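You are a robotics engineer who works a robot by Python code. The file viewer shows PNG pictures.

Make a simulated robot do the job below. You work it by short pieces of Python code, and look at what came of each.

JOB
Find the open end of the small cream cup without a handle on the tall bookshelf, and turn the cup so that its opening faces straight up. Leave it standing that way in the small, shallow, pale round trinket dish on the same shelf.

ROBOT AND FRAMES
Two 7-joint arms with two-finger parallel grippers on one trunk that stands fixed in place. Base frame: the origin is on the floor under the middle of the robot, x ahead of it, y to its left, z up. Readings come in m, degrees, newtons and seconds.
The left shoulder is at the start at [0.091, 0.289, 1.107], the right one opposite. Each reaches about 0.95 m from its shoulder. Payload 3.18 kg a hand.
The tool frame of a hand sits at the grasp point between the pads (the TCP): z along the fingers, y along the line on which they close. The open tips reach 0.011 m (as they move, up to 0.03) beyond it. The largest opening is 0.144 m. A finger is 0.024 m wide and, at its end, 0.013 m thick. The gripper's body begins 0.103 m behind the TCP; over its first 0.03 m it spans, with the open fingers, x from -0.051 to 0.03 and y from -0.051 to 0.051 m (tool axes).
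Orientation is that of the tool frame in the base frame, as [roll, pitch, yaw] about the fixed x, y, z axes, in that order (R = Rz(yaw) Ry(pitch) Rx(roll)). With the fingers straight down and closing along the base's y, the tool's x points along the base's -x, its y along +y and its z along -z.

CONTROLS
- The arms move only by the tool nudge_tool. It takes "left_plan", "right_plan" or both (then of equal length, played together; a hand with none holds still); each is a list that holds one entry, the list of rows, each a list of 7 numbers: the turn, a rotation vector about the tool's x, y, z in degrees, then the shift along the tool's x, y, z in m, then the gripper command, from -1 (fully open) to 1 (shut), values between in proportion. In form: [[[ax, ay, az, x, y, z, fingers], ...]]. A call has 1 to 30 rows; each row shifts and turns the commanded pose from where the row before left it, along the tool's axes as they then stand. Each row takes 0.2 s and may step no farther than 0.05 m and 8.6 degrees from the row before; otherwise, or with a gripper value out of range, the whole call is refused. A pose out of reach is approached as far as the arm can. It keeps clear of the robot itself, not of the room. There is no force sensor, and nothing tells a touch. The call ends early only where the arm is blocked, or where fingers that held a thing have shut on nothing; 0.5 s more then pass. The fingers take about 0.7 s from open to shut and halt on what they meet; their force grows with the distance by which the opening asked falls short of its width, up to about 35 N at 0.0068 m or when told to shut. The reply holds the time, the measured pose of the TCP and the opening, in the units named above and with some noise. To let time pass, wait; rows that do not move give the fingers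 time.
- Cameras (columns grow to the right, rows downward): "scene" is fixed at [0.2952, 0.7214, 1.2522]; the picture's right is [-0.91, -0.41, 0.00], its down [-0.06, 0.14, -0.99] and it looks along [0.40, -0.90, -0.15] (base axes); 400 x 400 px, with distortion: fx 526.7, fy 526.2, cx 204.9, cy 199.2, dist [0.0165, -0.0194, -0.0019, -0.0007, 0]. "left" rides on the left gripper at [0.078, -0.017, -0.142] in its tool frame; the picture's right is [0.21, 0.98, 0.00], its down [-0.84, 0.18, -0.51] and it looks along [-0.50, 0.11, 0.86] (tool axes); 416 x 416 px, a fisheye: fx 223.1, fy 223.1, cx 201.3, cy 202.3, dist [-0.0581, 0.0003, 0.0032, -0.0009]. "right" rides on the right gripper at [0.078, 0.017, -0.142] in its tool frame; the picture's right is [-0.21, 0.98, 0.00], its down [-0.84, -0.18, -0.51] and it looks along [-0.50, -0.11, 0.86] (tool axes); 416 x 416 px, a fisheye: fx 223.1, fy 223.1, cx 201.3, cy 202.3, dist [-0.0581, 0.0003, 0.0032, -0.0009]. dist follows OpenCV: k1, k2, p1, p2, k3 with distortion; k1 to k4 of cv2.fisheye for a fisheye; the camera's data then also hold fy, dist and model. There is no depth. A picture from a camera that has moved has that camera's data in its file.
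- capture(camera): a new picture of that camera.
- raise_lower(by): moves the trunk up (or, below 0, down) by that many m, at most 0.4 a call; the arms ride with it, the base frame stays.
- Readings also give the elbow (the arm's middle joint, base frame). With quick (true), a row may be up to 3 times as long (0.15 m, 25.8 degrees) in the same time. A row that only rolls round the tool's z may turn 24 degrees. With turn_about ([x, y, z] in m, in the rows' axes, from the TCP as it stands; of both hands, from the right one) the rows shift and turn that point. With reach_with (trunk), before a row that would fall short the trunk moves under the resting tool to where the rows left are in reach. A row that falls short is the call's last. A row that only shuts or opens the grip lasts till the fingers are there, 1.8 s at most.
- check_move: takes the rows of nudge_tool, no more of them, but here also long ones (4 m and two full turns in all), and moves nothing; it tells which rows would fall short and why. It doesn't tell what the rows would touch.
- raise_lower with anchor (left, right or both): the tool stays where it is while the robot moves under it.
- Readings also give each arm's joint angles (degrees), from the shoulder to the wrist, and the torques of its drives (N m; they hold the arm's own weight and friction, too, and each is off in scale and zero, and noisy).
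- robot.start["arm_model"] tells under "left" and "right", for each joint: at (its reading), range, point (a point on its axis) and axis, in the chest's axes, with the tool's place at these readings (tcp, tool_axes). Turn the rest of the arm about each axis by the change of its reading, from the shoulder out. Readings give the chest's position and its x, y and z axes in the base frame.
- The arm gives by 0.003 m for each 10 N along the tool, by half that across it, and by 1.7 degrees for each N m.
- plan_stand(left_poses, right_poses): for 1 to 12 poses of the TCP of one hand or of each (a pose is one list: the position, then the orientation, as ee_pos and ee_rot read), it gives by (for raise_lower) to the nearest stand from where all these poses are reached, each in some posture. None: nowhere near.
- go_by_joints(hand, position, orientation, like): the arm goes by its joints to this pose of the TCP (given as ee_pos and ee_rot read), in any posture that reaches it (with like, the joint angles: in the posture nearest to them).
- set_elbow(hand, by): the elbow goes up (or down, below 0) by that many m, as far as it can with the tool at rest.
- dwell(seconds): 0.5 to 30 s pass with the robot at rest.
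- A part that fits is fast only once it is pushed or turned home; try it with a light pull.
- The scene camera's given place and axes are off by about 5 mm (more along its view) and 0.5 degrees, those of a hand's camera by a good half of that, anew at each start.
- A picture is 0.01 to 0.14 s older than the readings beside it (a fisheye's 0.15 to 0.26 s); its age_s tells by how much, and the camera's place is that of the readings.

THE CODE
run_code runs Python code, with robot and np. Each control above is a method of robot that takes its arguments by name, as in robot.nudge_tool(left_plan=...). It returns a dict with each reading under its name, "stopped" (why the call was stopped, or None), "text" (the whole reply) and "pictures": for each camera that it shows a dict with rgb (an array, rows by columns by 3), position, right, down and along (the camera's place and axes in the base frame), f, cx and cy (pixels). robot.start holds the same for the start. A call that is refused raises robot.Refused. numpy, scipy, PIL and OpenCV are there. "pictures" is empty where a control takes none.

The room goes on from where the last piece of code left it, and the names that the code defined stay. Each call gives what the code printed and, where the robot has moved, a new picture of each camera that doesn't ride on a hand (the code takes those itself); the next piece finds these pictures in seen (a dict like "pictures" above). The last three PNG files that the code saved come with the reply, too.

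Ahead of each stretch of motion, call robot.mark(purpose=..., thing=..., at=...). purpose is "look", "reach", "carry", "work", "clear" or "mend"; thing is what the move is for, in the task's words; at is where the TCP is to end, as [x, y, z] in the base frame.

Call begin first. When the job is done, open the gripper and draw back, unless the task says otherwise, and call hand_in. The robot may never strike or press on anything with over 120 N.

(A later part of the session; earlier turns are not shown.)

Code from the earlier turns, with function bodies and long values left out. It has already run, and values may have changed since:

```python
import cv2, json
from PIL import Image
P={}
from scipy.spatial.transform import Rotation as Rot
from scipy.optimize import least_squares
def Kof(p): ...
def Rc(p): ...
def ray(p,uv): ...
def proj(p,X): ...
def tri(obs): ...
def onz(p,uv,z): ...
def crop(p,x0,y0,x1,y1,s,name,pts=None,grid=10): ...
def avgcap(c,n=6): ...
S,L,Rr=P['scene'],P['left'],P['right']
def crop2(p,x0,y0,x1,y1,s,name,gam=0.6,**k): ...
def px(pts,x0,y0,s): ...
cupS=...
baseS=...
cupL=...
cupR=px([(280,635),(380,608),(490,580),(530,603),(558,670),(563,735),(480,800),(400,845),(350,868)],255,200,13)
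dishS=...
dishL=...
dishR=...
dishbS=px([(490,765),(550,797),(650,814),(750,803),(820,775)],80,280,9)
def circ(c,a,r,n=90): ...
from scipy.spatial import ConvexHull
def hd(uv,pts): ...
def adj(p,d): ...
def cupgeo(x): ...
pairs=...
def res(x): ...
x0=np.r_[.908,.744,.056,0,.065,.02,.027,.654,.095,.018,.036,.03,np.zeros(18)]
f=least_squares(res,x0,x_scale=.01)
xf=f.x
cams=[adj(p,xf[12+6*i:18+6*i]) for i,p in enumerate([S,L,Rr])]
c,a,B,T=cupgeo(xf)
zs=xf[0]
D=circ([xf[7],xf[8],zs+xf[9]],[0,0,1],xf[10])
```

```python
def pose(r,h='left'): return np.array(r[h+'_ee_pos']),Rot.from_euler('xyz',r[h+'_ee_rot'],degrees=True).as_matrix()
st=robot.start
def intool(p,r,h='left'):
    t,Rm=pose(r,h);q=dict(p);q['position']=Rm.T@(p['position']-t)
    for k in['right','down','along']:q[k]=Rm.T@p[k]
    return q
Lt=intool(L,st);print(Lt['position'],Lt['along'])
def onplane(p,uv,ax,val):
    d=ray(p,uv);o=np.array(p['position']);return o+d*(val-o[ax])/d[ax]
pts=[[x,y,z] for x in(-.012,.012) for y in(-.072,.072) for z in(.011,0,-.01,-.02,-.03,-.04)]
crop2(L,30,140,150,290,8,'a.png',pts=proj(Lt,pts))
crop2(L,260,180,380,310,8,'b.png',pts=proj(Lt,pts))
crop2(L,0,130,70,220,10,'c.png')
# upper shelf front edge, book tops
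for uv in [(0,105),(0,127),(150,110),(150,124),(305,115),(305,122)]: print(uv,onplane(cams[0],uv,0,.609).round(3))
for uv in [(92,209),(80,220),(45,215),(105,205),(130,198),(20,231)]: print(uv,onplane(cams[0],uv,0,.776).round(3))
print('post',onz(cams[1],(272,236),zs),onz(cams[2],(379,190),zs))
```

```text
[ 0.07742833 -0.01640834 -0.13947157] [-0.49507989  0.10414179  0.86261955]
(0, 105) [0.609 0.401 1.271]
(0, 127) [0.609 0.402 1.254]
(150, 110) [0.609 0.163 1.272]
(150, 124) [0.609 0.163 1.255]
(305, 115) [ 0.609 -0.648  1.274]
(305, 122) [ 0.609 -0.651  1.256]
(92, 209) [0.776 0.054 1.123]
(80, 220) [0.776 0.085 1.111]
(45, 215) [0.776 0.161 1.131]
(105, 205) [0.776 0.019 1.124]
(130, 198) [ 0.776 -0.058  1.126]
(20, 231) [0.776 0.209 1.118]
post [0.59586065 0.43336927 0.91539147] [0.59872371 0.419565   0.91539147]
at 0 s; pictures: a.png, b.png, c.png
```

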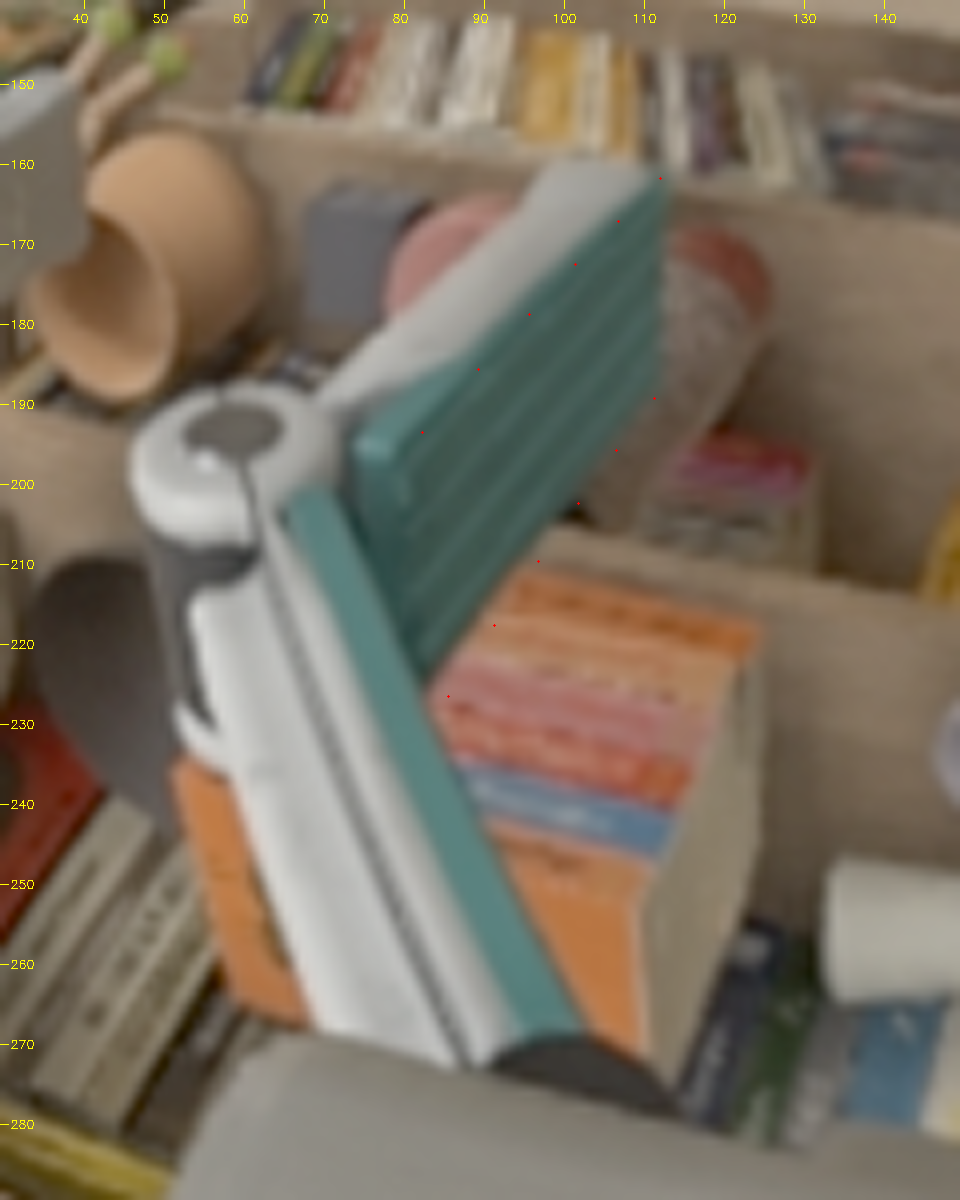

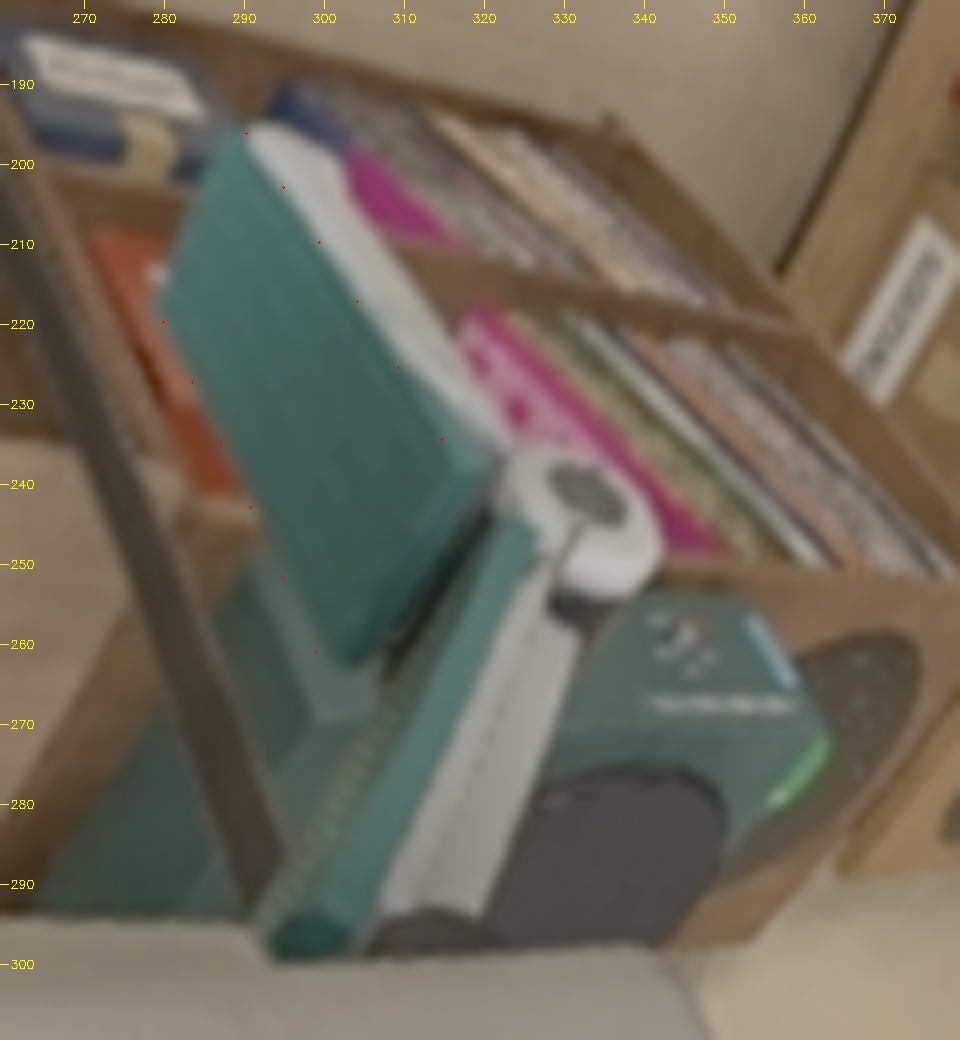

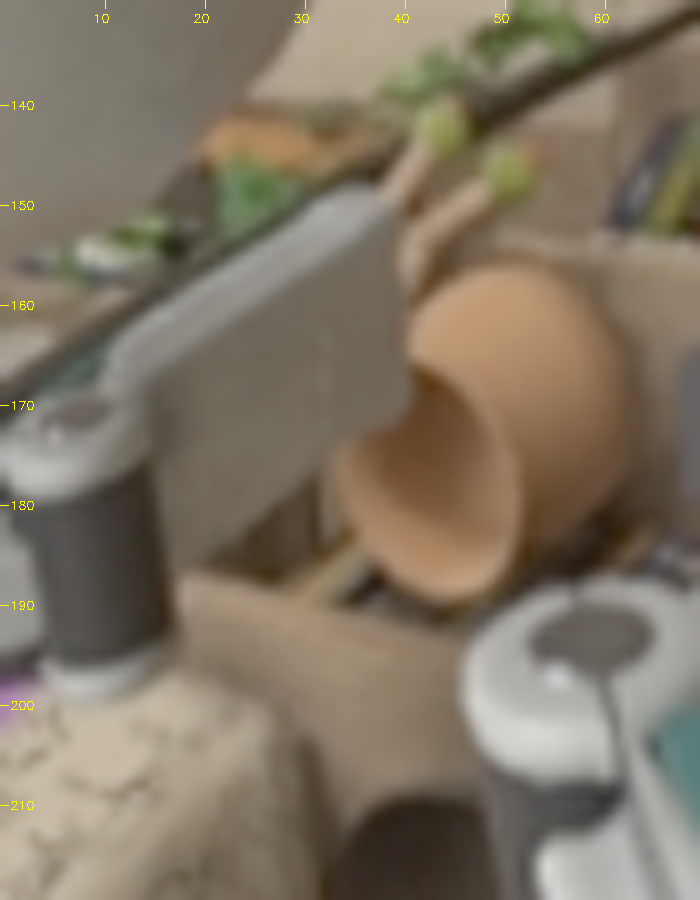

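```python
for n,uv in dict(tipin=(112,161),tipout=(98,159.5),padback=(69,190),kn=(58.5,193),knout=(46,197),knfar=(58,187),linkout=(68,267),hinge=(101,275)).items(): print(n,onplane(Lt,uv,0,.013).round(4),onplane(Lt,uv,0,.017).round(4))
for n,uv in dict(tipin=(289,195.5),tipout=(300,198),padback=(323,235),kn=(333,241),knout=(342,248),linkout=(320,293)).items(): print(n,onplane(Lt,uv,0,.013).round(4),onplane(Lt,uv,0,.017).round(4))
AM=st['arm_model']
def fk(q,h='left',r=None,full=False):
    r=r or st;m=AM[h];Rm=np.eye(3);t=np.zeros(3);ps=[]
    for i in range(7):
        p=np.array(m['point'][i]);ax=np.array(m['axis'][i]);ax/=np.linalg.norm(ax)
        ps.append(Rm@p+t)
        Ri=Rot.from_rotvec(ax*np.radians(q[i]-m['at'][i])).as_matrix()
        t=Rm@(p-Ri@p)+t;Rm=Rm@Ri
    C=np.array(r['chest axes']).T;cp=np.array(r['chest position'])
    pos=C@(Rm@np.array(m['tcp'])+t)+cp;Rt=C@Rm@np.array(m['tool_axes']).T
    if full:return pos,Rt,np.array(ps)@C.T+cp
    return pos,Rt
print(fk(st['left_joint angles'],full=True))
def ik(p,Rt,q0,h='left',r=None,w=1e-4):
    lo,hi=np.array(AM[h]['range']).T
    def e(q):
        a,b=fk(q,h,r);return np.r_[(a-p)*5,Rot.from_matrix(b@Rt.T).as_rotvec(),w*(q-q0)]
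    s=least_squares(e,np.clip(q0,lo+1.1,hi-1.1),bounds=(lo+1,hi-1));return s.x,np.linalg.norm(s.fun[:6])
def eul(Rm): return Rot.from_matrix(Rm).as_euler('xyz',degrees=True)
def graspR(a,tilt,lean=0,sg=1):
    x=-a*sg;d=np.array([0,0,-1.]);d-=x*(d@x);d/=np.linalg.norm(d);fw=np.cross(x,d);fw*=np.sign(fw[0])
    z=d*np.cos(np.radians(tilt))+fw*np.sin(np.radians(tilt));y=np.cross(z,x)
    return np.c_[x,y,z]@Rot.from_euler('y',-lean*sg,degrees=True).as_matrix()
def placeR(yaw,lean=0,sg=1):
    z=np.array([np.cos(np.radians(yaw)),np.sin(np.radians(yaw)),0]);x=np.array([0,0,-1.*sg]);
    return np.c_[x,np.cross(z,x),z]@Rot.from_euler('y',-lean*sg,degrees=True).as_matrix()
rng=np.random.default_rng(0)
for h in['left','right']:
  lo,hi=np.array(AM[h]['range']).T
  for nm,p,Rt in [('g',c,graspR(a,30)),('p0',np.array([.648,.093,.955]),placeR(0)),('p-30',np.array([.648,.093,.955]),placeR(-30)),('p-60',np.array([.648,.093,.955]),placeR(-60))]:
    for k in range(4):
        q,e=ik(p,Rt,np.array(st[h+'_joint angles']) if k==0 else rng.uniform(lo,hi),h)
        if e<.01 or k==0: print(h,nm,k,q.round(0),round(e,3),fk(q,h,full=True)[2][3].round(2))
```

```text
tipin [ 0.013  -0.0717  0.01  ] [ 0.017  -0.0683  0.0007]
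tipout [ 0.013  -0.0834  0.0089] [ 0.017  -0.0792 -0.0003]
padback [ 0.013  -0.0811 -0.0408] [ 0.017  -0.077  -0.0469]
kn [ 0.013  -0.0858 -0.0461] [ 0.017  -0.0815 -0.0519]
knout [ 0.013  -0.0912 -0.0526] [ 0.017  -0.0865 -0.058 ]
knfar [ 0.013  -0.0901 -0.04  ] [ 0.017  -0.0855 -0.0462]
linkout [ 0.013  -0.0537 -0.093 ] [ 0.017  -0.0514 -0.0958]
hinge [ 0.013  -0.0398 -0.0921] [ 0.017  -0.0383 -0.095 ]
tipin [0.013  0.0696 0.0092] [0.017  0.0642 0.    ]
tipout [0.013  0.0808 0.0094] [0.017  0.0747 0.0001]
padback [ 0.013   0.0785 -0.0407] [ 0.017   0.0726 -0.0469]
kn [ 0.013   0.085  -0.0461] [ 0.017   0.0787 -0.0519]
knout [ 0.013   0.09   -0.0527] [ 0.017   0.0834 -0.0581]
linkout [ 0.013   0.0523 -0.0891] [ 0.017   0.048  -0.0923]
(array([0.30920143, 0.14611216, 1.29144654]), array([[-9.99973318e-01,  1.09094375e-04,  4.79222589e-04],
       [ 1.20927092e-04,  9.99998318e-01, -2.48564042e-03],
       [-4.80757049e-04, -2.55705327e-03, -9.99970682e-01]]), array([[0.09059824, 0.214392  , 1.106282  ],
       [0.09062744, 0.287392  , 1.106282  ],
       [0.1436312 , 0.34181824, 1.18480213],
       [0.27131214, 0.44198868, 1.38361727],
       [0.29405677, 0.35552525, 1.45102601],
       [0.30915888, 0.1466846 , 1.54246894],
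       [0.30914123, 0.14652499, 1.48751858]]))
left g 0 [ 143.   -1. -146.   94. -101.   34. -171.] 0.179 [0.38 0.27 1.33]
left g 1 [ 142.   -2. -146.   83.  -72.   40.  153.] 0.001 [0.38 0.26 1.32]
left p0 0 [ 145.  -19. -146.  119. -163.   99.  -49.] 0.254 [0.35 0.15 1.32]
left p-30 0 [  32.   32.  -30.  121. -163.   32. -171.] 0.155 [0.23 0.46 0.82]
left p-60 0 [  84.   55.  -93.  109. -118.  -15. -160.] 0.0 [0.32 0.57 1.03]
left p-60 1 [ 33.  25. -17. 109. 100. -51. -30.] 0.0 [0.24 0.43 0.81]
left p-60 2 [ 70.  54. -74. 109.   7.   9.  58.] 0.0 [0.3  0.56 0.99]
left p-60 3 [ 66.  53. -70. 109. -13.   9.  76.] 0.0 [0.3  0.56 0.98]
right g 0 [ 107.   -5.  -90.   62. -146.  100.  -61.] 0.0 [ 0.45 -0.23  1.14]
right p0 0 [ 135.  -22. -133.  100. -163.   95.  -67.] 0.217 [ 0.37 -0.13  1.27]
right p0 2 [  84.   -3.  -98.   96.   28. -127.  140.] 0.0 [ 0.43 -0.24  0.99]
right p0 3 [ 27. -22. -47.  97. -49. -66.  67.] 0.0 [ 0.2  -0.13  0.8 ]
right p-30 0 [ 126.  -22. -124.   86. -163.  118.  -87.] 0.355 [ 0.4  -0.13  1.23]
right p-60 0 [ 121.  -22. -119.   74. -163.  134.  -97.] 0.626 [ 0.4  -0.13  1.2 ]
at 0 s; pictures: none, as the robot has not moved
```

```python
from scipy.spatial.transform import Slerp
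def gcmd(w): return float(np.clip(1-2*w/.144,-1,1))
def rows_from(p0,R0,path):
    rows=[]
    for p,Rm,g in path:
        rows.append([*Rot.from_matrix(R0.T@Rm).as_rotvec(degrees=True).tolist(),*(R0.T@(p-p0)).tolist(),float(g)]);p0,R0=p,Rm
    return rows
def bez(ps,s):
    ps=[np.array(p,float) for p in ps]
    while len(ps)>1: ps=[ps[i]*(1-s)+ps[i+1]*s for i in range(len(ps)-1)]
    return ps[0]
def slerp(R0,R1,s): return R0@Rot.from_rotvec(s*Rot.from_matrix(R0.T@R1).as_rotvec()).as_matrix()
def ease(t): return t*t*(3-2*t)
def seg(ps,R0,R1,g0,g1,n):
    return [(bez(ps,ease(i/n)),slerp(R0,R1,ease(i/n)),g0+(g1-g0)*min(1,1.5*i/n)) for i in range(1,n+1)]
def handpts(w,h='right'):
    P_=[[x,s*y,z] for x in(-.012,.012) for s in(-1,1) for y in(w/2,w/2+.013) for z in(.03,.01,-.01)]
    P_+=[[x,s*(w/2+.021),-.027] for x in(-.015,.015) for s in(-1,1)]
    P_+=[[x,y,z] for x in(-.051,.03) for y in(-.051,0,.051) for z in(-.103,-.133,-.16)]
    P_+=[[x,y+(.017 if h=='right' else -.017),z] for x in(.06,.1) for y in(-.025,.025) for z in(-.13,-.17)]
    return np.array(P_)
boxes=dict(shelf=([.608,-.65,.895],[1,.42,.915]),upper=([.608,-.65,1.254],[1,.42,1.5]),books=([.775,-.5,.9],[1,.38,1.13]),stack=([.618,-.2,.9],[.74,-.012,1.071]),dish=([.612,.057,.9],[.684,.129,.933]))
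def bd(X,b):
    d=np.maximum(np.array(b[0])-X,X-np.array(b[1]));return np.linalg.norm(np.maximum(d,0),axis=-1)+np.minimum(d.max(-1),0)
def clear(path):
    out={}
    for k,b in boxes.items(): out[k]=round(min(bd(handpts((1-g)*.072)@Rm.T+p,b).min() for p,Rm,g in path),4)
    out['wrist-upper']=round(min(bd(p-.251*Rm[:,2],boxes['upper']) for p,Rm,g in path),4)
    return out
p0,R0=pose(st,'right')
Rpre=graspR(a,38);ppre=np.array([.672,.056,1.012])
path1=seg([p0,[.45,.04,1.2],[.58,.06,1.08],ppre],R0,Rpre,-1,gcmd(.062),19)
print(clear(path1))
rows1=rows_from(p0,R0,path1);print(np.linalg.norm(np.array(rows1)[:,:3],axis=1).max(),np.linalg.norm(np.array(rows1)[:,3:6],axis=1).max())
Rg=graspR(a,35);pg=c-.028*Rg[:,2]
for yaw in(0,20,35):
    Rp=placeR(yaw);pp=np.array([.648,.093,.951])-.028*Rp[:,2]
    path=path1+[(pg,Rg,.3),(pg+[-.02,.005,.02],Rg,.3),(pp+[0,0,.04],Rp,.3),(pp,Rp,.3),(pp-.1*Rp[:,2],Rp,.3)]
    r=robot.check_move(right_plan=[rows_from(p0,R0,path)]);print(yaw,r['text'])
    q=np.array(st['right_joint angles'])
    for i,(p,Rm,g) in enumerate(path):
        q,e=ik(p,Rm,q,'right')
        if i>17: print(q.round(0),round(e,3),fk(q,'right',full=True)[2][3].round(2))
```

```text
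{'shelf': np.float64(0.0452), 'upper': np.float64(0.0313), 'books': np.float64(0.0489), 'stack': np.float64(0.0351), 'dish': np.float64(0.0272), 'wrist-upper': np.float64(0.103)}
6.995099421888186 0.03837215822640281
0 right hand would fall short: row 1, 2, 3, 4, 5, 6, 7, 8, 9, 10, 11, 12, 13, 14, 15, 16, 17, 18, 19, 20, 21, 22, 23, 24 (row 1: the arm would meet the robot's body; short by 0.003 m and 0.0 degrees; another posture of the arm reaches the last pose; with reach_with the robot looks for a place from which the rows are in reach)
[ 117.    1.  -92.   84. -146.  105.  -48.] 0.0 [ 0.44 -0.27  1.2 ]
[ 111.   -2.  -93.   71. -145.   99.  -53.] 0.0 [ 0.45 -0.25  1.16]
[ 113.   -2.  -93.   75. -145.  102.  -52.] 0.0 [ 0.45 -0.25  1.18]
[ 141.  -22. -129.  105. -163.  100.  -68.] 0.174 [ 0.36 -0.13  1.3 ]
[ 137.  -22. -131.  104. -163.   99.  -67.] 0.238 [ 0.37 -0.13  1.28]
[ 141.  -22. -121.  117. -163.  111.  -69.] 0.303 [ 0.35 -0.13  1.3 ]
20 right hand would fall short: row 1, 2, 3, 4, 5, 6, 7, 8, 9, 10, 11, 12, 13, 14, 15, 16, 17, 18, 19, 20, 21, 22, 23, 24 (row 1: the arm would meet the robot's body; short by 0.003 m and 0.0 degrees; another posture of the arm reaches the last pose; with reach_with the robot looks for a place from which the rows are in reach)
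[ 117.    1.  -92.   84. -146.  105.  -48.] 0.0 [ 0.44 -0.27  1.2 ]
[ 111.   -2.  -93.   71. -145.   99.  -53.] 0.0 [ 0.45 -0.25  1.16]
[ 113.   -2.  -93.   75. -145.  102.  -52.] 0.0 [ 0.45 -0.25  1.18]
[ 151.  -22. -136.  113. -163.   79.  -49.] 0.26 [ 0.32 -0.13  1.34]
[ 146.  -22. -137.  111. -163.   79.  -52.] 0.318 [ 0.34 -0.13  1.32]
[ 154.  -22. -129.  128. -163.   92.  -49.] 0.337 [ 0.31 -0.13  1.35]
35 right hand would fall short: row 1, 2, 3, 4, 5, 6, 7, 8, 9, 10, 11, 12, 13, 14, 15, 16, 17, 18, 19, 20, 21, 22, 23, 24 (row 1: the arm would meet the robot's body; short by 0.003 m and 0.0 degrees; another posture of the arm reaches the last pose; with reach_with the robot looks for a place from which the rows are in reach)
[ 117.    1.  -92.   84. -146.  105.  -48.] 0.0 [ 0.44 -0.27  1.2 ]
[ 111.   -2.  -93.   71. -145.   99.  -53.] 0.0 [ 0.45 -0.25  1.16]
[ 113.   -2.  -93.   75. -145.  102.  -52.] 0.0 [ 0.45 -0.25  1.18]
[ 157.  -22. -139.  114. -163.   65.  -42.] 0.422 [ 0.3  -0.13  1.36]
[ 151.  -22. -139.  113. -163.   66.  -45.] 0.466 [ 0.32 -0.13  1.34]
[ 161.  -22. -134.  131. -163.   78.  -40.] 0.503 [ 0.28 -0.13  1.38]
at 0 s; pictures: scene
```

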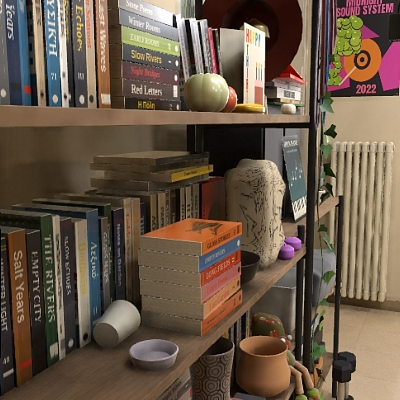

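```python
import time
def rod(ax,t):
    K=np.array([[0,-ax[2],ax[1]],[ax[2],0,-ax[0]],[-ax[1],ax[0],0]]);return np.eye(3)+np.sin(t)*K+(1-np.cos(t))*K@K
AMn={h:dict(p=np.array(AM[h]['point']),a=np.array([np.array(x)/np.linalg.norm(x) for x in AM[h]['axis']]),at=np.array(AM[h]['at']),lo=np.array(AM[h]['range'])[:,0],hi=np.array(AM[h]['range'])[:,1],tcp=np.array(AM[h]['tcp']),R=Rot.from_matrix(np.array(AM[h]['tool_axes']).T).as_matrix()) for h in AM}
def fkj(q,h,r=None):
    r=r or st;m=AMn[h];Rm=np.array(r['chest axes']).T;t=np.array(r['chest position']);ps=[];ax=[]
    for i in range(7):
        p=m['p'][i];ps.append(Rm@p+t);ax.append(Rm@m['a'][i])
        Ri=rod(m['a'][i],np.radians(q[i]-m['at'][i]));t=Rm@(p-Ri@p)+t;Rm=Rm@Ri
    pos=Rm@m['tcp']+t;ps=np.array(ps);ax=np.array(ax)
    return pos,Rm@m['R'],np.r_[np.cross(ax,pos-ps).T*3,ax.T],ps
def ik2(p,Rt,q0,h,r=None,it=40):
    m=AMn[h];q=np.array(q0,float)
    for k in range(it):
        a_,b_,J,ps=fkj(q,h,r);e=np.r_[(p-a_)*3,Rot.from_matrix(Rt@b_.T).as_rotvec()]
        if np.linalg.norm(e)<1e-3:break
        dq=np.degrees(J.T@np.linalg.solve(J@J.T+1e-3*np.eye(6),e))
        bad=((q+dq>m['hi']-3)&(dq>0))|((q+dq<m['lo']+3)&(dq<0))
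        if bad.any():
            J=J*(~bad);dq2=np.degrees(J.T@np.linalg.solve(J@J.T+1e-3*np.eye(6),e));dq=np.where(bad,dq,dq2)
        dq*=min(1,25/np.abs(dq).max());q=np.clip(q+dq,m['lo']+3,m['hi']-3)
    return q,np.linalg.norm(e),ps
def follow(path,q,h,r=None):
    qs=[];em=0
    for p,Rm,g in path:
        q,e,ps=ik2(p,Rm,q,h,r,15);qs.append(q);em=max(em,e)
        if e>.05:break
    return np.array(qs),em
t0=time.time()
for h,sg in[('left',1),('right',1),('left',-1)]:
    Rg=graspR(a,35,0,sg);pg=c-.028*Rg[:,2];seen_=[]
    for k in range(40):
        q,e,ps=ik2(pg,Rg,rng.uniform(AMn[h]['lo'],AMn[h]['hi']),h)
        if e>.002 or any(np.abs(q-s).max()<25 for s in seen_):continue
        seen_.append(q);print(h,sg,q.round(0),ps[3].round(2))
        for yaw in([-40,-20] if h=='left' else [0,30]):
            Rp=placeR(yaw,0,sg);pp=np.array([.648,.093,.951])-.028*Rp[:,2]
            qs,em=follow(seg([pg,pg+[-.02,0,.04],pp+[0,0,.06],pp],Rg,Rp,0,0,12),q,h)
            if em<.01:print('      ->',yaw,qs[-1].round(0),np.abs(np.diff(qs,axis=0)).max().round(0),fkj(qs[-1],h)[3][3].round(2))
print(time.time()-t0)
```

```text
left 1 [ 100.   18.  -79.   91. -157.  105.  136.] [0.45 0.37 1.11]
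      -> -40 [  24.   27.  -21.  125. -151.   38.  168.] 15.0 [0.19 0.44 0.79]
left 1 [ 124.   16. -111.   91.   98.  -75.   20.] [0.42 0.36 1.24]
      -> -40 [ 58.  55. -68. 125. -16. -30.  94.] 17.0 [0.27 0.57 0.96]
      -> -20 [ 81.  44. -99. 131.  -5. -82. 121.] 14.0 [0.35 0.52 1.01]
left 1 [ 72.   1. -38.  91. 146. 139.  88.] [0.42 0.27 0.95]
left 1 [ 62. -20. -15.  91. 112. 141.  60.] [0.37 0.16 0.91]
left 1 [ 144.    2. -141.   91.  113.  -44.   11.] [0.37 0.28 1.34]
      -> -40 [ 78.  57. -91. 125. -28. -37. 116.] 22.0 [0.3  0.57 1.01]
      -> -20 [ 101.   39. -120.  131.    1.  -92.  140.] 24.0 [0.39 0.5  1.09]
left 1 [  63.  -16.  -19.   91.   49. -143.   -5.] [0.38 0.18 0.92]
      -> -40 [ 19. -20.  10. 125.  71. -82. -26.] 10.0 [0.17 0.17 0.77]
      -> -20 [ 11.  -8. -14. 131.  21. -51.  -1.] 15.0 [0.12 0.23 0.75]
left 1 [  80.    8.  -50.   91.   79. -130.   18.] [0.44 0.32 0.99]
      -> -40 [ 21.  18. -14. 125.  56. -46.  -3.] 12.0 [0.18 0.39 0.77]
      -> -20 [ 22.  18. -32. 131.   1. -53.  45.] 12.0 [0.18 0.39 0.77]
right 1 [ 122.   -4. -110.   71. -123.   83.  -43.] [ 0.43 -0.23  1.23]
right 1 [  74.  -20.  -35.   71.  129.  135. -110.] [ 0.4  -0.15  0.97]
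      -> 0 [  77.   -3.  -94.  100.  108.  130. -139.] 8.0 [ 0.42 -0.24  0.95]
      -> 30 [  61.   18.  -75.  115.  135.   69. -127.] 11.0 [ 0.37 -0.37  0.88]
right 1 [ 142.  -19. -143.   71.  -73.   51.  -38.] [ 0.36 -0.15  1.31]
right 1 [ 108.   -2.  -89.   71. -151.  102.  -56.] [ 0.45 -0.25  1.15]
right 1 [ 86.  -9. -56.  71. 161. 128. -88.] [ 0.44 -0.21  1.03]
      -> 0 [ 106.  -12. -119.  100.  138.  137. -110.] 8.0 [ 0.44 -0.19  1.12]
      -> 30 [  87.   19. -102.  115.  133.   83. -104.] 8.0 [ 0.43 -0.38  1.01]
left -1 [  62.  -20.  -15.   91.   41. -141.  169.] [0.37 0.16 0.91]
left -1 [  62.  -20.  -15.   91.  112.  141. -121.] [0.37 0.16 0.91]
      -> -20 [ 22.  18. -31. 131. 153.  53.  16.] 68.0 [0.18 0.39 0.77]
left -1 [  70.   -3.  -33.   91.   68. -141. -169.] [0.41 0.25 0.94]
      -> -40 [  25.   30.  -23.  125.   45.  -36. -169.] 19.0 [0.2  0.46 0.8 ]
      -> -20 [  15.    5.  -22.  131.   11.  -50. -159.] 14.0 [0.15 0.31 0.75]
left -1 [ 107.   19.  -88.   91. -147.   97.  -37.] [0.44 0.38 1.14]
      -> -40 [  28.   36.  -29.  125. -160.   31.    7.] 21.0 [0.21 0.49 0.82]
left -1 [ 135.   10. -126.   91. -109.   60.  -15.] [0.4  0.33 1.29]
      -> -40 [  28.   35.  -28.  125. -159.   32.    5.] 32.0 [0.21 0.48 0.82]
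left -1 [ 78.   7. -47.  91. 161. 132. -79.] [0.43 0.31 0.98]
      -> -20 [ 22.  18. -31. 131. 153.  53.  16.] 54.0 [0.18 0.39 0.77]
1.194277286529541
at 0 s; pictures: none, as the robot has not moved
```

```python
def clear(path,h='left'):
    out={}
    for k,b in boxes.items(): out[k]=float(round(min(bd(handpts((1-g)*.072,h)@Rm.T+p,b).min() for p,Rm,g in path),4))
    out['wrist-upper']=float(round(min(bd(p-.251*Rm[:,2],boxes['upper']) for p,Rm,g in path),4))
    return out
p0,R0=pose(st,'left')
Rpre=graspR(a,38,0,-1);ppre=np.array([.672,.062,1.012])
path1=seg([p0,[.43,.15,1.22],[.58,.08,1.10],ppre],R0,Rpre,-1,gcmd(.062),12)
print(clear(path1),eul(Rpre))
Rg=graspR(a,35,0,-1);pg=c-.028*Rg[:,2]
for yaw in(-20,-30,-40,-45,-50):
    Rp=placeR(yaw,0,-1);pp=np.array([.648,.093,.951])-.028*Rp[:,2]
    path=path1+[(pg,Rg,.3)]+seg([pg,pg+[-.02,0,.04],pp+[0,0,.06],pp],Rg,Rp,.3,.3,14)+[(pp-.06*Rp[:,2],Rp,.3),(pp-.06*Rp[:,2]+[-.03,.03,.03],Rp,.3)]
    r=robot.check_move(left_plan=[rows_from(p0,R0,path)]);print(yaw,r['text'])
    qs,em=follow(path,st['left_joint angles'],'left');print(em,qs[[11,12,-3,-1]].round(0))
print(r.keys())
```

```text
{'shelf': 0.0452, 'upper': 0.0366, 'books': 0.0489, 'stack': 0.0517, 'dish': 0.0272, 'wrist-upper': 0.103} [-142.           -7.11931528  -83.82759588]
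-20 left hand would fall short: row 21, 22, 23, 24, 25, 26, 27, 28, 29 (row 21: joint 5 at its end (1 is at the shoulder); short by 0.015 m and 9.0 degrees; the last pose is in reach with the trunk moved by 0.05 m; with reach_with the robot looks for a place from which the rows are in reach)
0.22231401579013996 [[ 112.   22.  -87.  102. -149.  104.  -33.]
 [ 107.   19.  -87.   91. -148.   97.  -38.]
 [  99.   36.  -82.  116. -160.   82.    2.]
 [ 125.   48. -115.  126. -161.   58.   47.]]
-30 left hand would fall short: row 21, 22, 23, 24, 25, 26, 27, 28, 29 (row 21: joint 5 at its end (1 is at the shoulder); short by 0.005 m and 3.0 degrees; the last pose is in reach with the trunk moved by 0.05 m; with reach_with the robot looks for a place from which the rows are in reach)
0.09281072965956243 [[ 112.   22.  -87.  102. -149.  104.  -33.]
 [ 107.   19.  -87.   91. -148.   97.  -38.]
 [  91.   36.  -71.  115. -158.   83.   -9.]
 [ 106.   51.  -97.  125. -161.   55.   33.]]
-40 every row is in reach
0.00045020956507691297 [[ 112.   22.  -87.  102. -149.  104.  -33.]
 [ 107.   19.  -87.   91. -148.   97.  -38.]
 [  28.   35.  -28.  125. -159.   32.    5.]
 [  13.   49.  -14.  140. -153.   28.   11.]]
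-45 every row is in reach
0.0006013740216987681 [[ 112.   22.  -87.  102. -149.  104.  -33.]
 [ 107.   19.  -87.   91. -148.   97.  -38.]
 [  37.   45.  -39.  123. -155.   21.   17.]
 [  20.   62.  -23.  136. -151.   14.   24.]]
-50 every row is in reach
0.0008389547192510512 [[ 112.   22.  -87.  102. -149.  104.  -33.]
 [ 107.   19.  -87.   91. -148.   97.  -38.]
 [  42.   49.  -43.  119. -131.   14.    1.]
 [  31.   70.  -35.  131. -121.    2.    7.]]
dict_keys(['stopped', 'text', 'every row is in reach', 'pictures'])
at 0 s; pictures: scene
```

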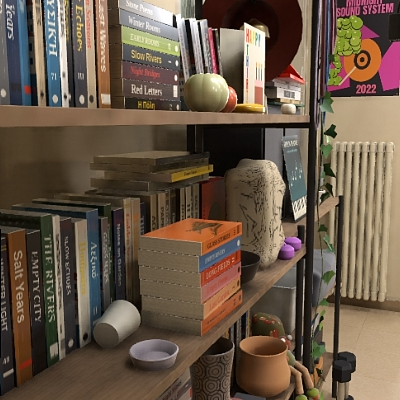

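```python
Rpre=graspR(a,36,0,-1);ppre=np.array([.680,.060,1.012])
path1=seg([p0,[.41,.15,1.17],[.56,.09,1.07],ppre],R0,Rpre,-1,gcmd(.061),19)
print(clear(path1))
rows1=rows_from(p0,R0,path1);print(np.linalg.norm(np.array(rows1)[:,:3],axis=1).max(),np.linalg.norm(np.array(rows1)[:,3:6],axis=1).max())
ck=robot.check_move(left_plan=[rows1]);print(ck['text'])
if ck['text'].startswith('every'):
    robot.mark(purpose='reach',thing='small cream cup',at=ppre.tolist())
    r1=robot.nudge_tool(left_plan=[rows1]);print(r1['text'])
    S1=avgcap('scene');L1=avgcap('left');R1=avgcap('right')
    crop2(S1,0,0,400,400,3,'a.png',grid=20,gam=.8);crop2(L1,0,0,416,416,3,'b.png',grid=20,gam=.8);crop2(R1,150,100,416,366,4,'c.png',grid=20,gam=.8)
```

```text
{'shelf': 0.0461, 'upper': 0.0469, 'books': 0.0412, 'stack': 0.05, 'dish': 0.0281, 'wrist-upper': 0.0873}
8.145478400156003 0.039119822443170436
every row is in reach
time: 4.5
left_ee_pos: [0.6798, 0.0591, 1.0107]
left_ee_rot: [-143.8, -7.0, -83.8]
left_gripper_width: 0.0612
left_joint angles: [112.2, 20.8, -87.0, 98.7, -146.6, 103.4, -35.4]
left_joint torques: [23.34, 0.84, 10.71, -2.02, -0.86, -0.58, 0.15]
left_elbow: [0.4345, 0.3875, 1.1765]
right_ee_pos: [0.3225, -0.1166, 1.2578]
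right_ee_rot: [179.9, -0.1, -179.9]
right_gripper_width: 0.1435
right_joint angles: [150.5, 26.5, -76.4, 100.9, -92.0, 142.5, -145.3]
right_joint torques: [13.86, -0.08, 5.16, -6.4, 0.06, -0.14, -0.06]
right_elbow: [0.3066, -0.4246, 1.3678]
left joints allow a turn about the tool's z of: [160.0, -220.0]
trunk travel left (down, up): [-0.19, 0.18]
chest position: [0.0707, -0.0013, 1.1106]
chest axes: [[0.9808, 0.0, -0.1949], [0.0, 1.0, 0.0001], [0.1949, -0.0001, 0.9808]]
at 4 s; pictures: scene, a.png, b.png, c.png
```

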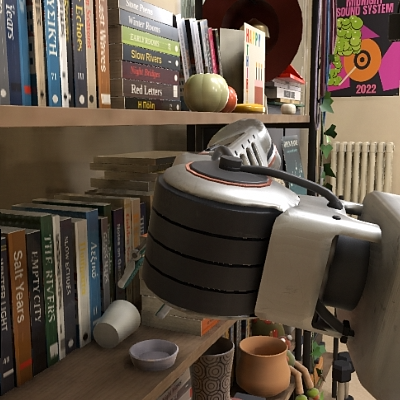

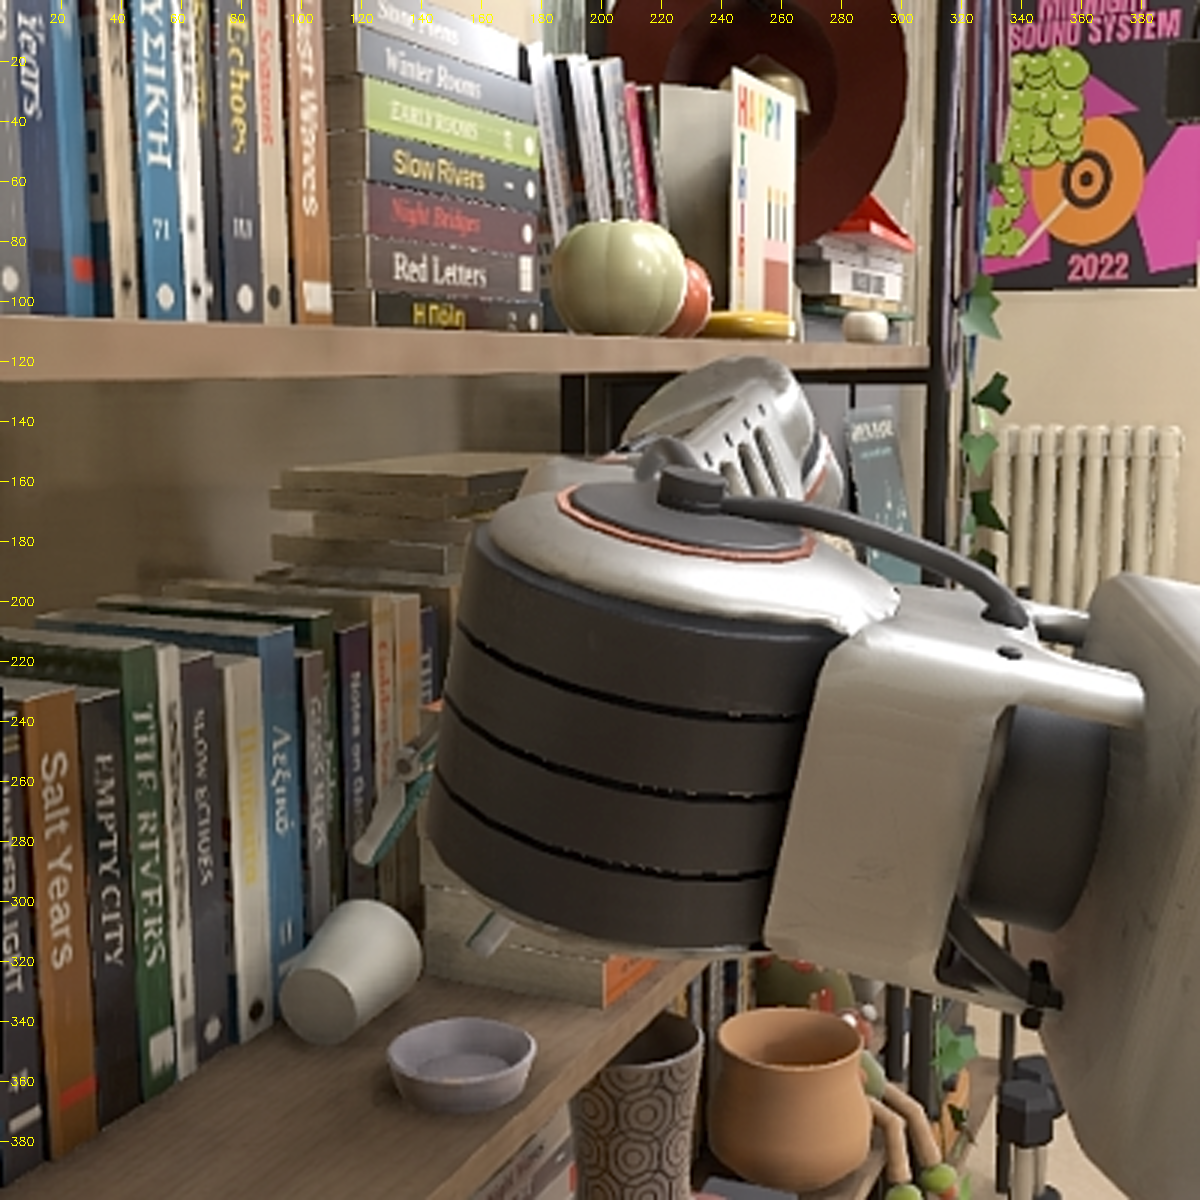

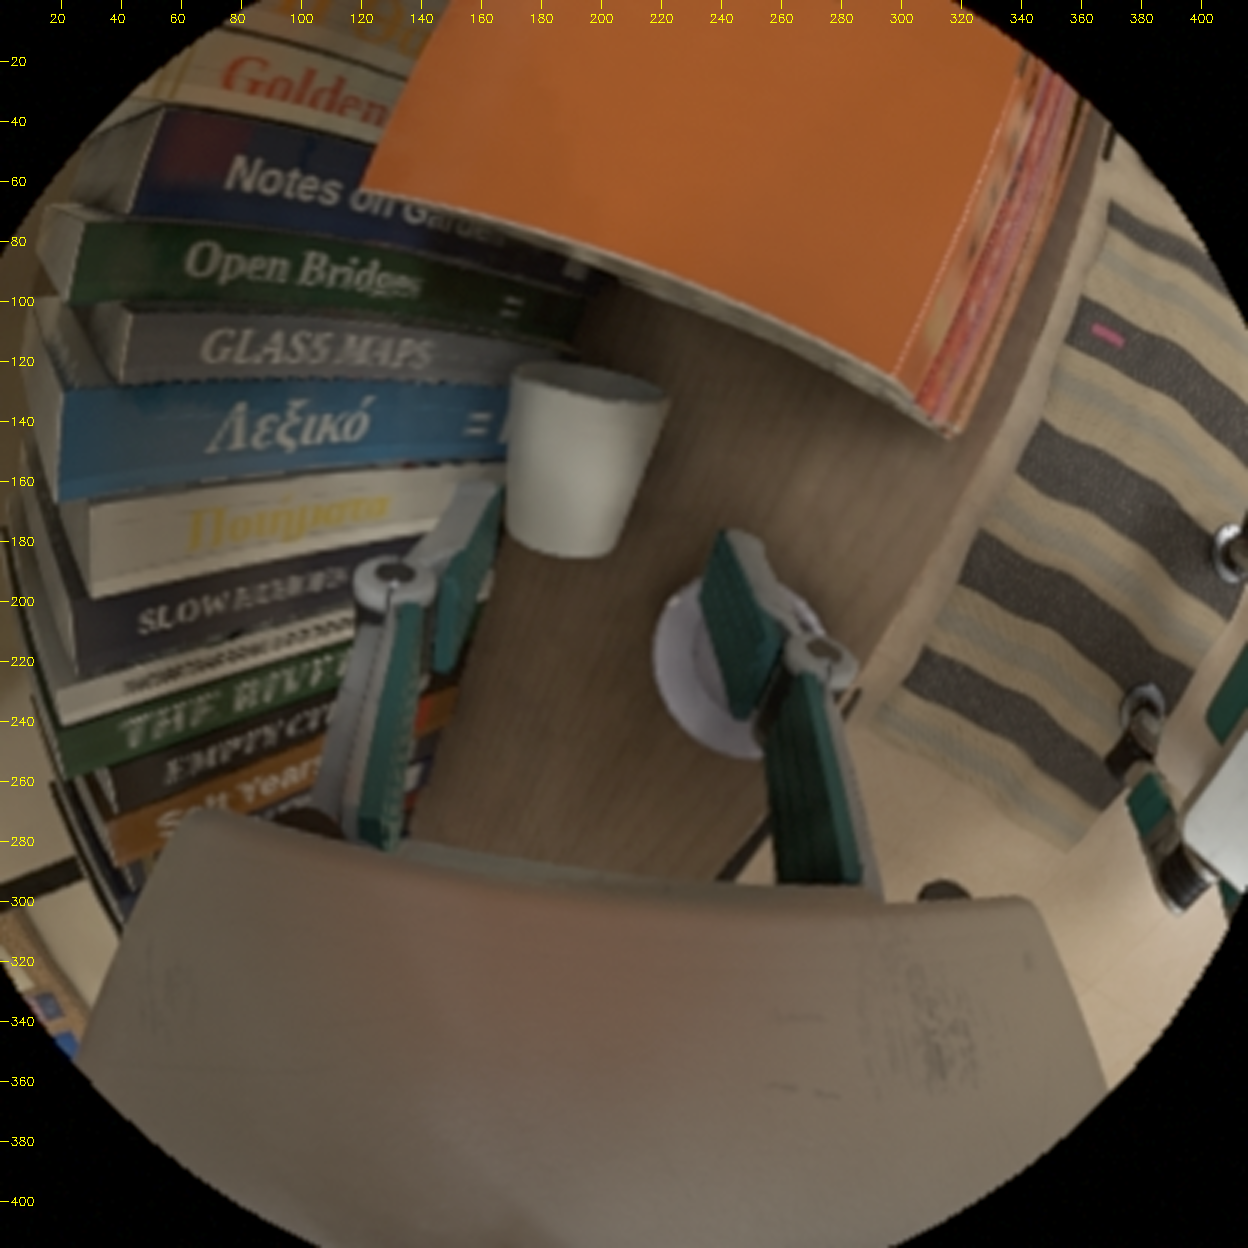

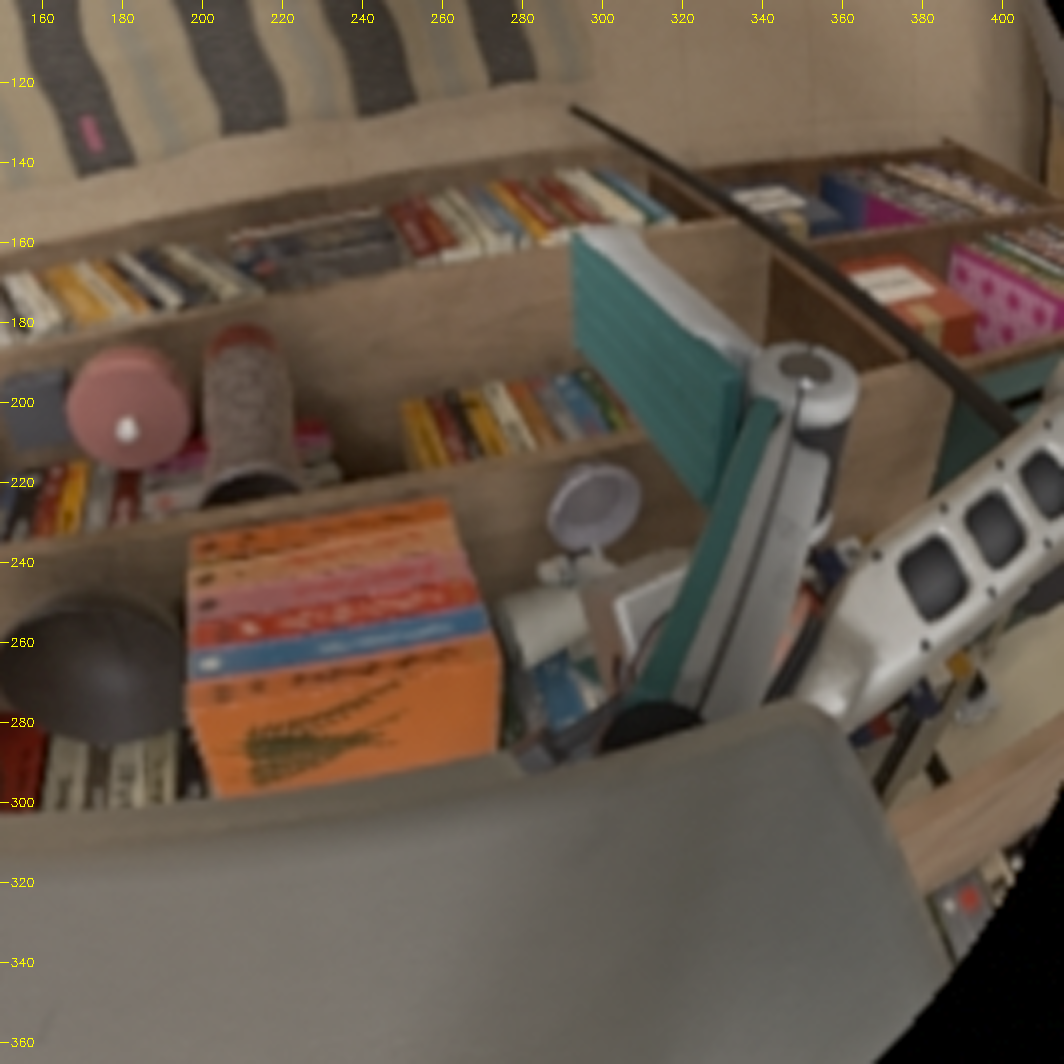

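```python
t1,Rm1=pose(r1)
tips=np.array([[x,s*y,z] for x in(-.012,.012) for s in(-1,1) for y in(.0305,.0435) for z in(.03,)])
crop2(L1,135,80,275,220,8,'a.png',gam=.6)
crop2(S1,90,230,200,350,9,'b.png',pts=proj(cams[0],tips@Rm1.T+t1),gam=.7)
crop2(R1,255,220,345,310,11,'c.png',pts=proj(cams[2],np.r_[tips,[[.078,-.017,-.142]]]@Rm1.T+t1),gam=.6)
```

```text
at 4 s; pictures: a.png, b.png, c.png
```

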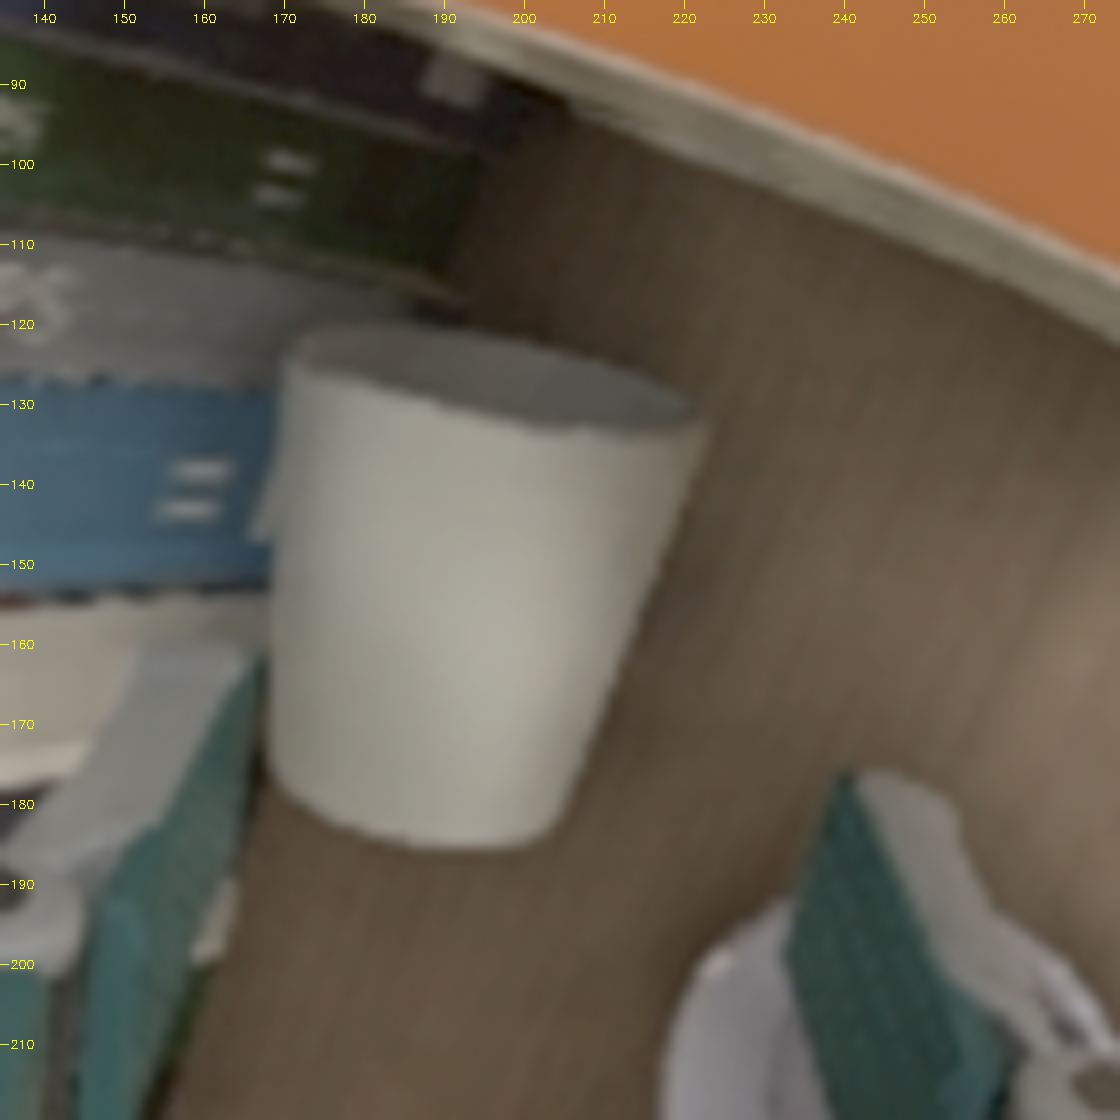

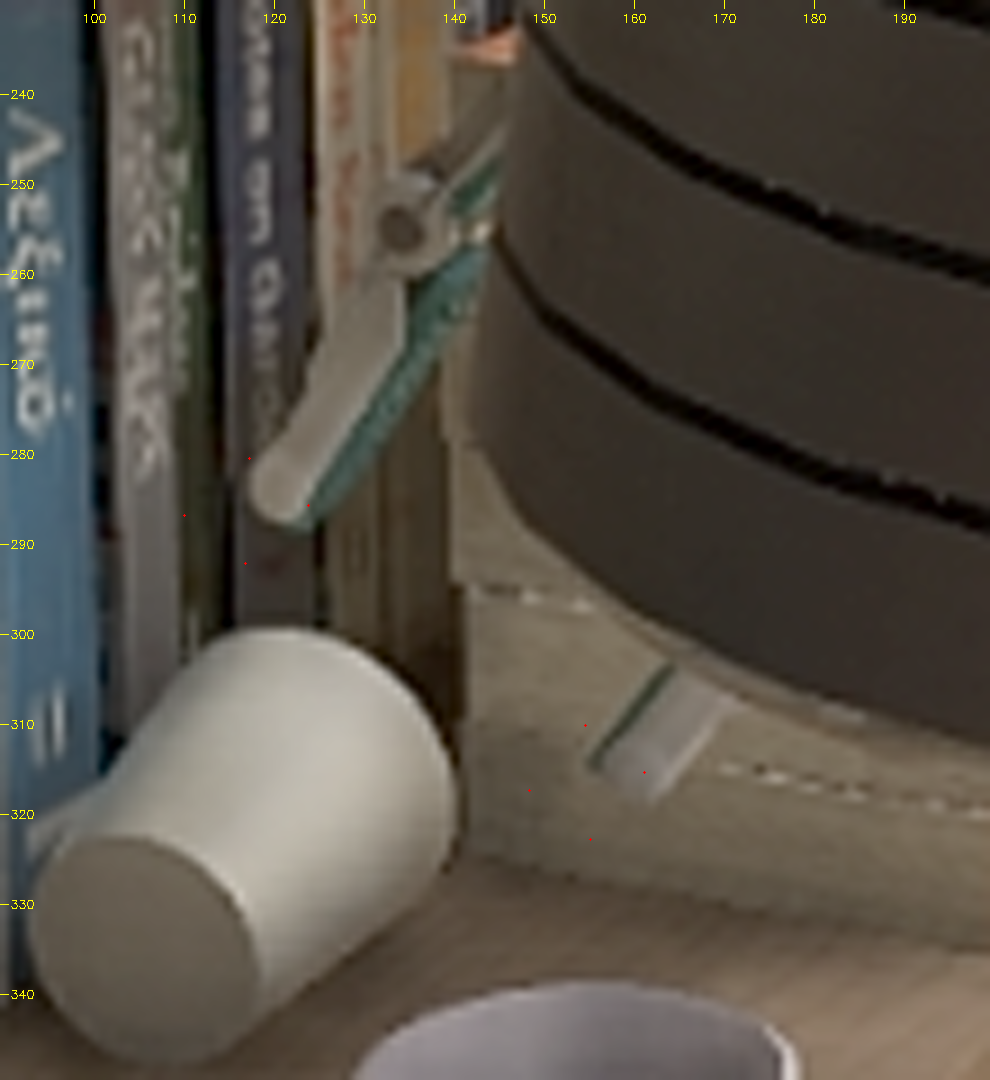

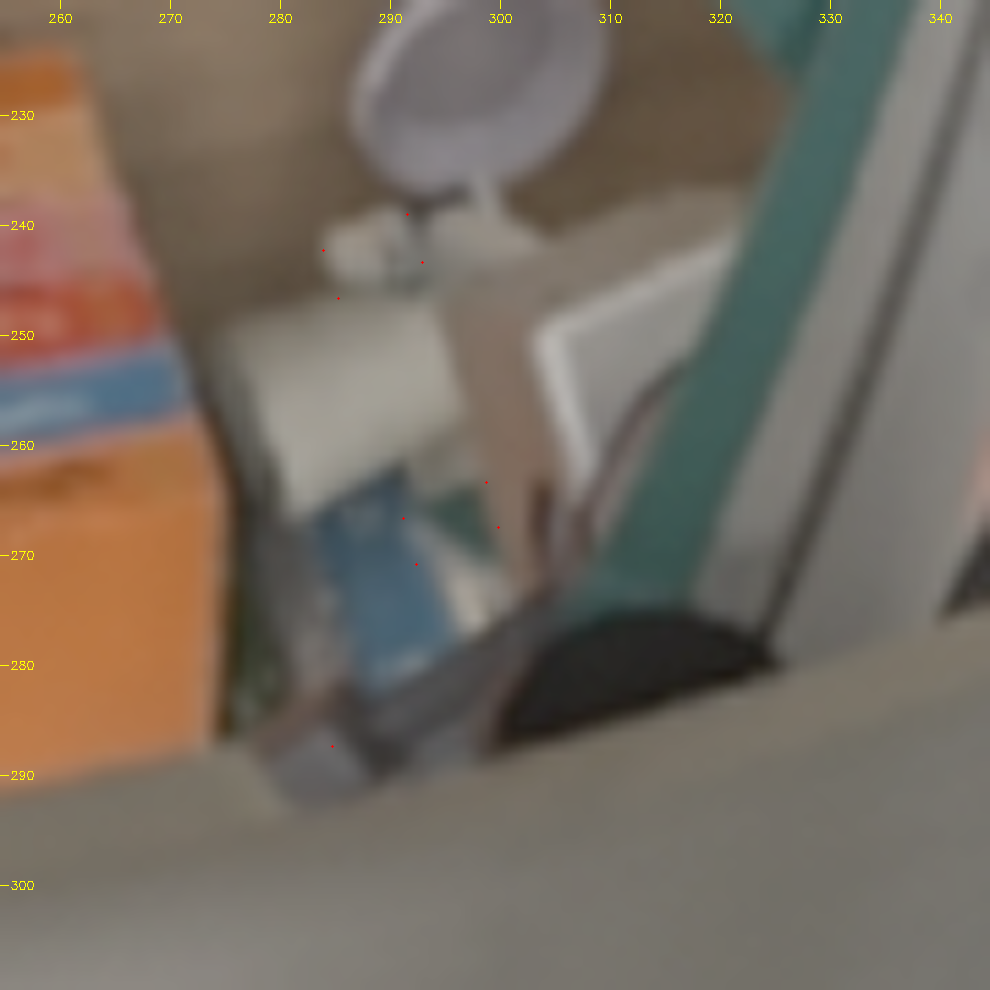

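```python
crop2(L1,200,100,340,270,7,'a.png',gam=.6)
crop2(L1,0,20,160,280,5,'b.png',gam=.6)
J=fkj(r1['left_joint angles'],'left',r1)[3];print(J.round(3))
crop2(S1,60,100,300,260,5,'c.png',pts=proj(cams[0],J[3:]),gam=.7);print(proj(cams[0],J[3:]))
```

```text
[[0.09  0.214 1.107]
 [0.09  0.287 1.107]
 [0.191 0.326 1.126]
 [0.435 0.387 1.175]
 [0.486 0.289 1.191]
 [0.531 0.066 1.212]
 [0.563 0.064 1.167]]
[[210.04246364 240.58819462]
 [200.94739942 196.47831428]
 [238.85517955 157.20631054]
 [216.34574534 188.77907139]]
at 4 s; pictures: a.png, b.png, c.png
```

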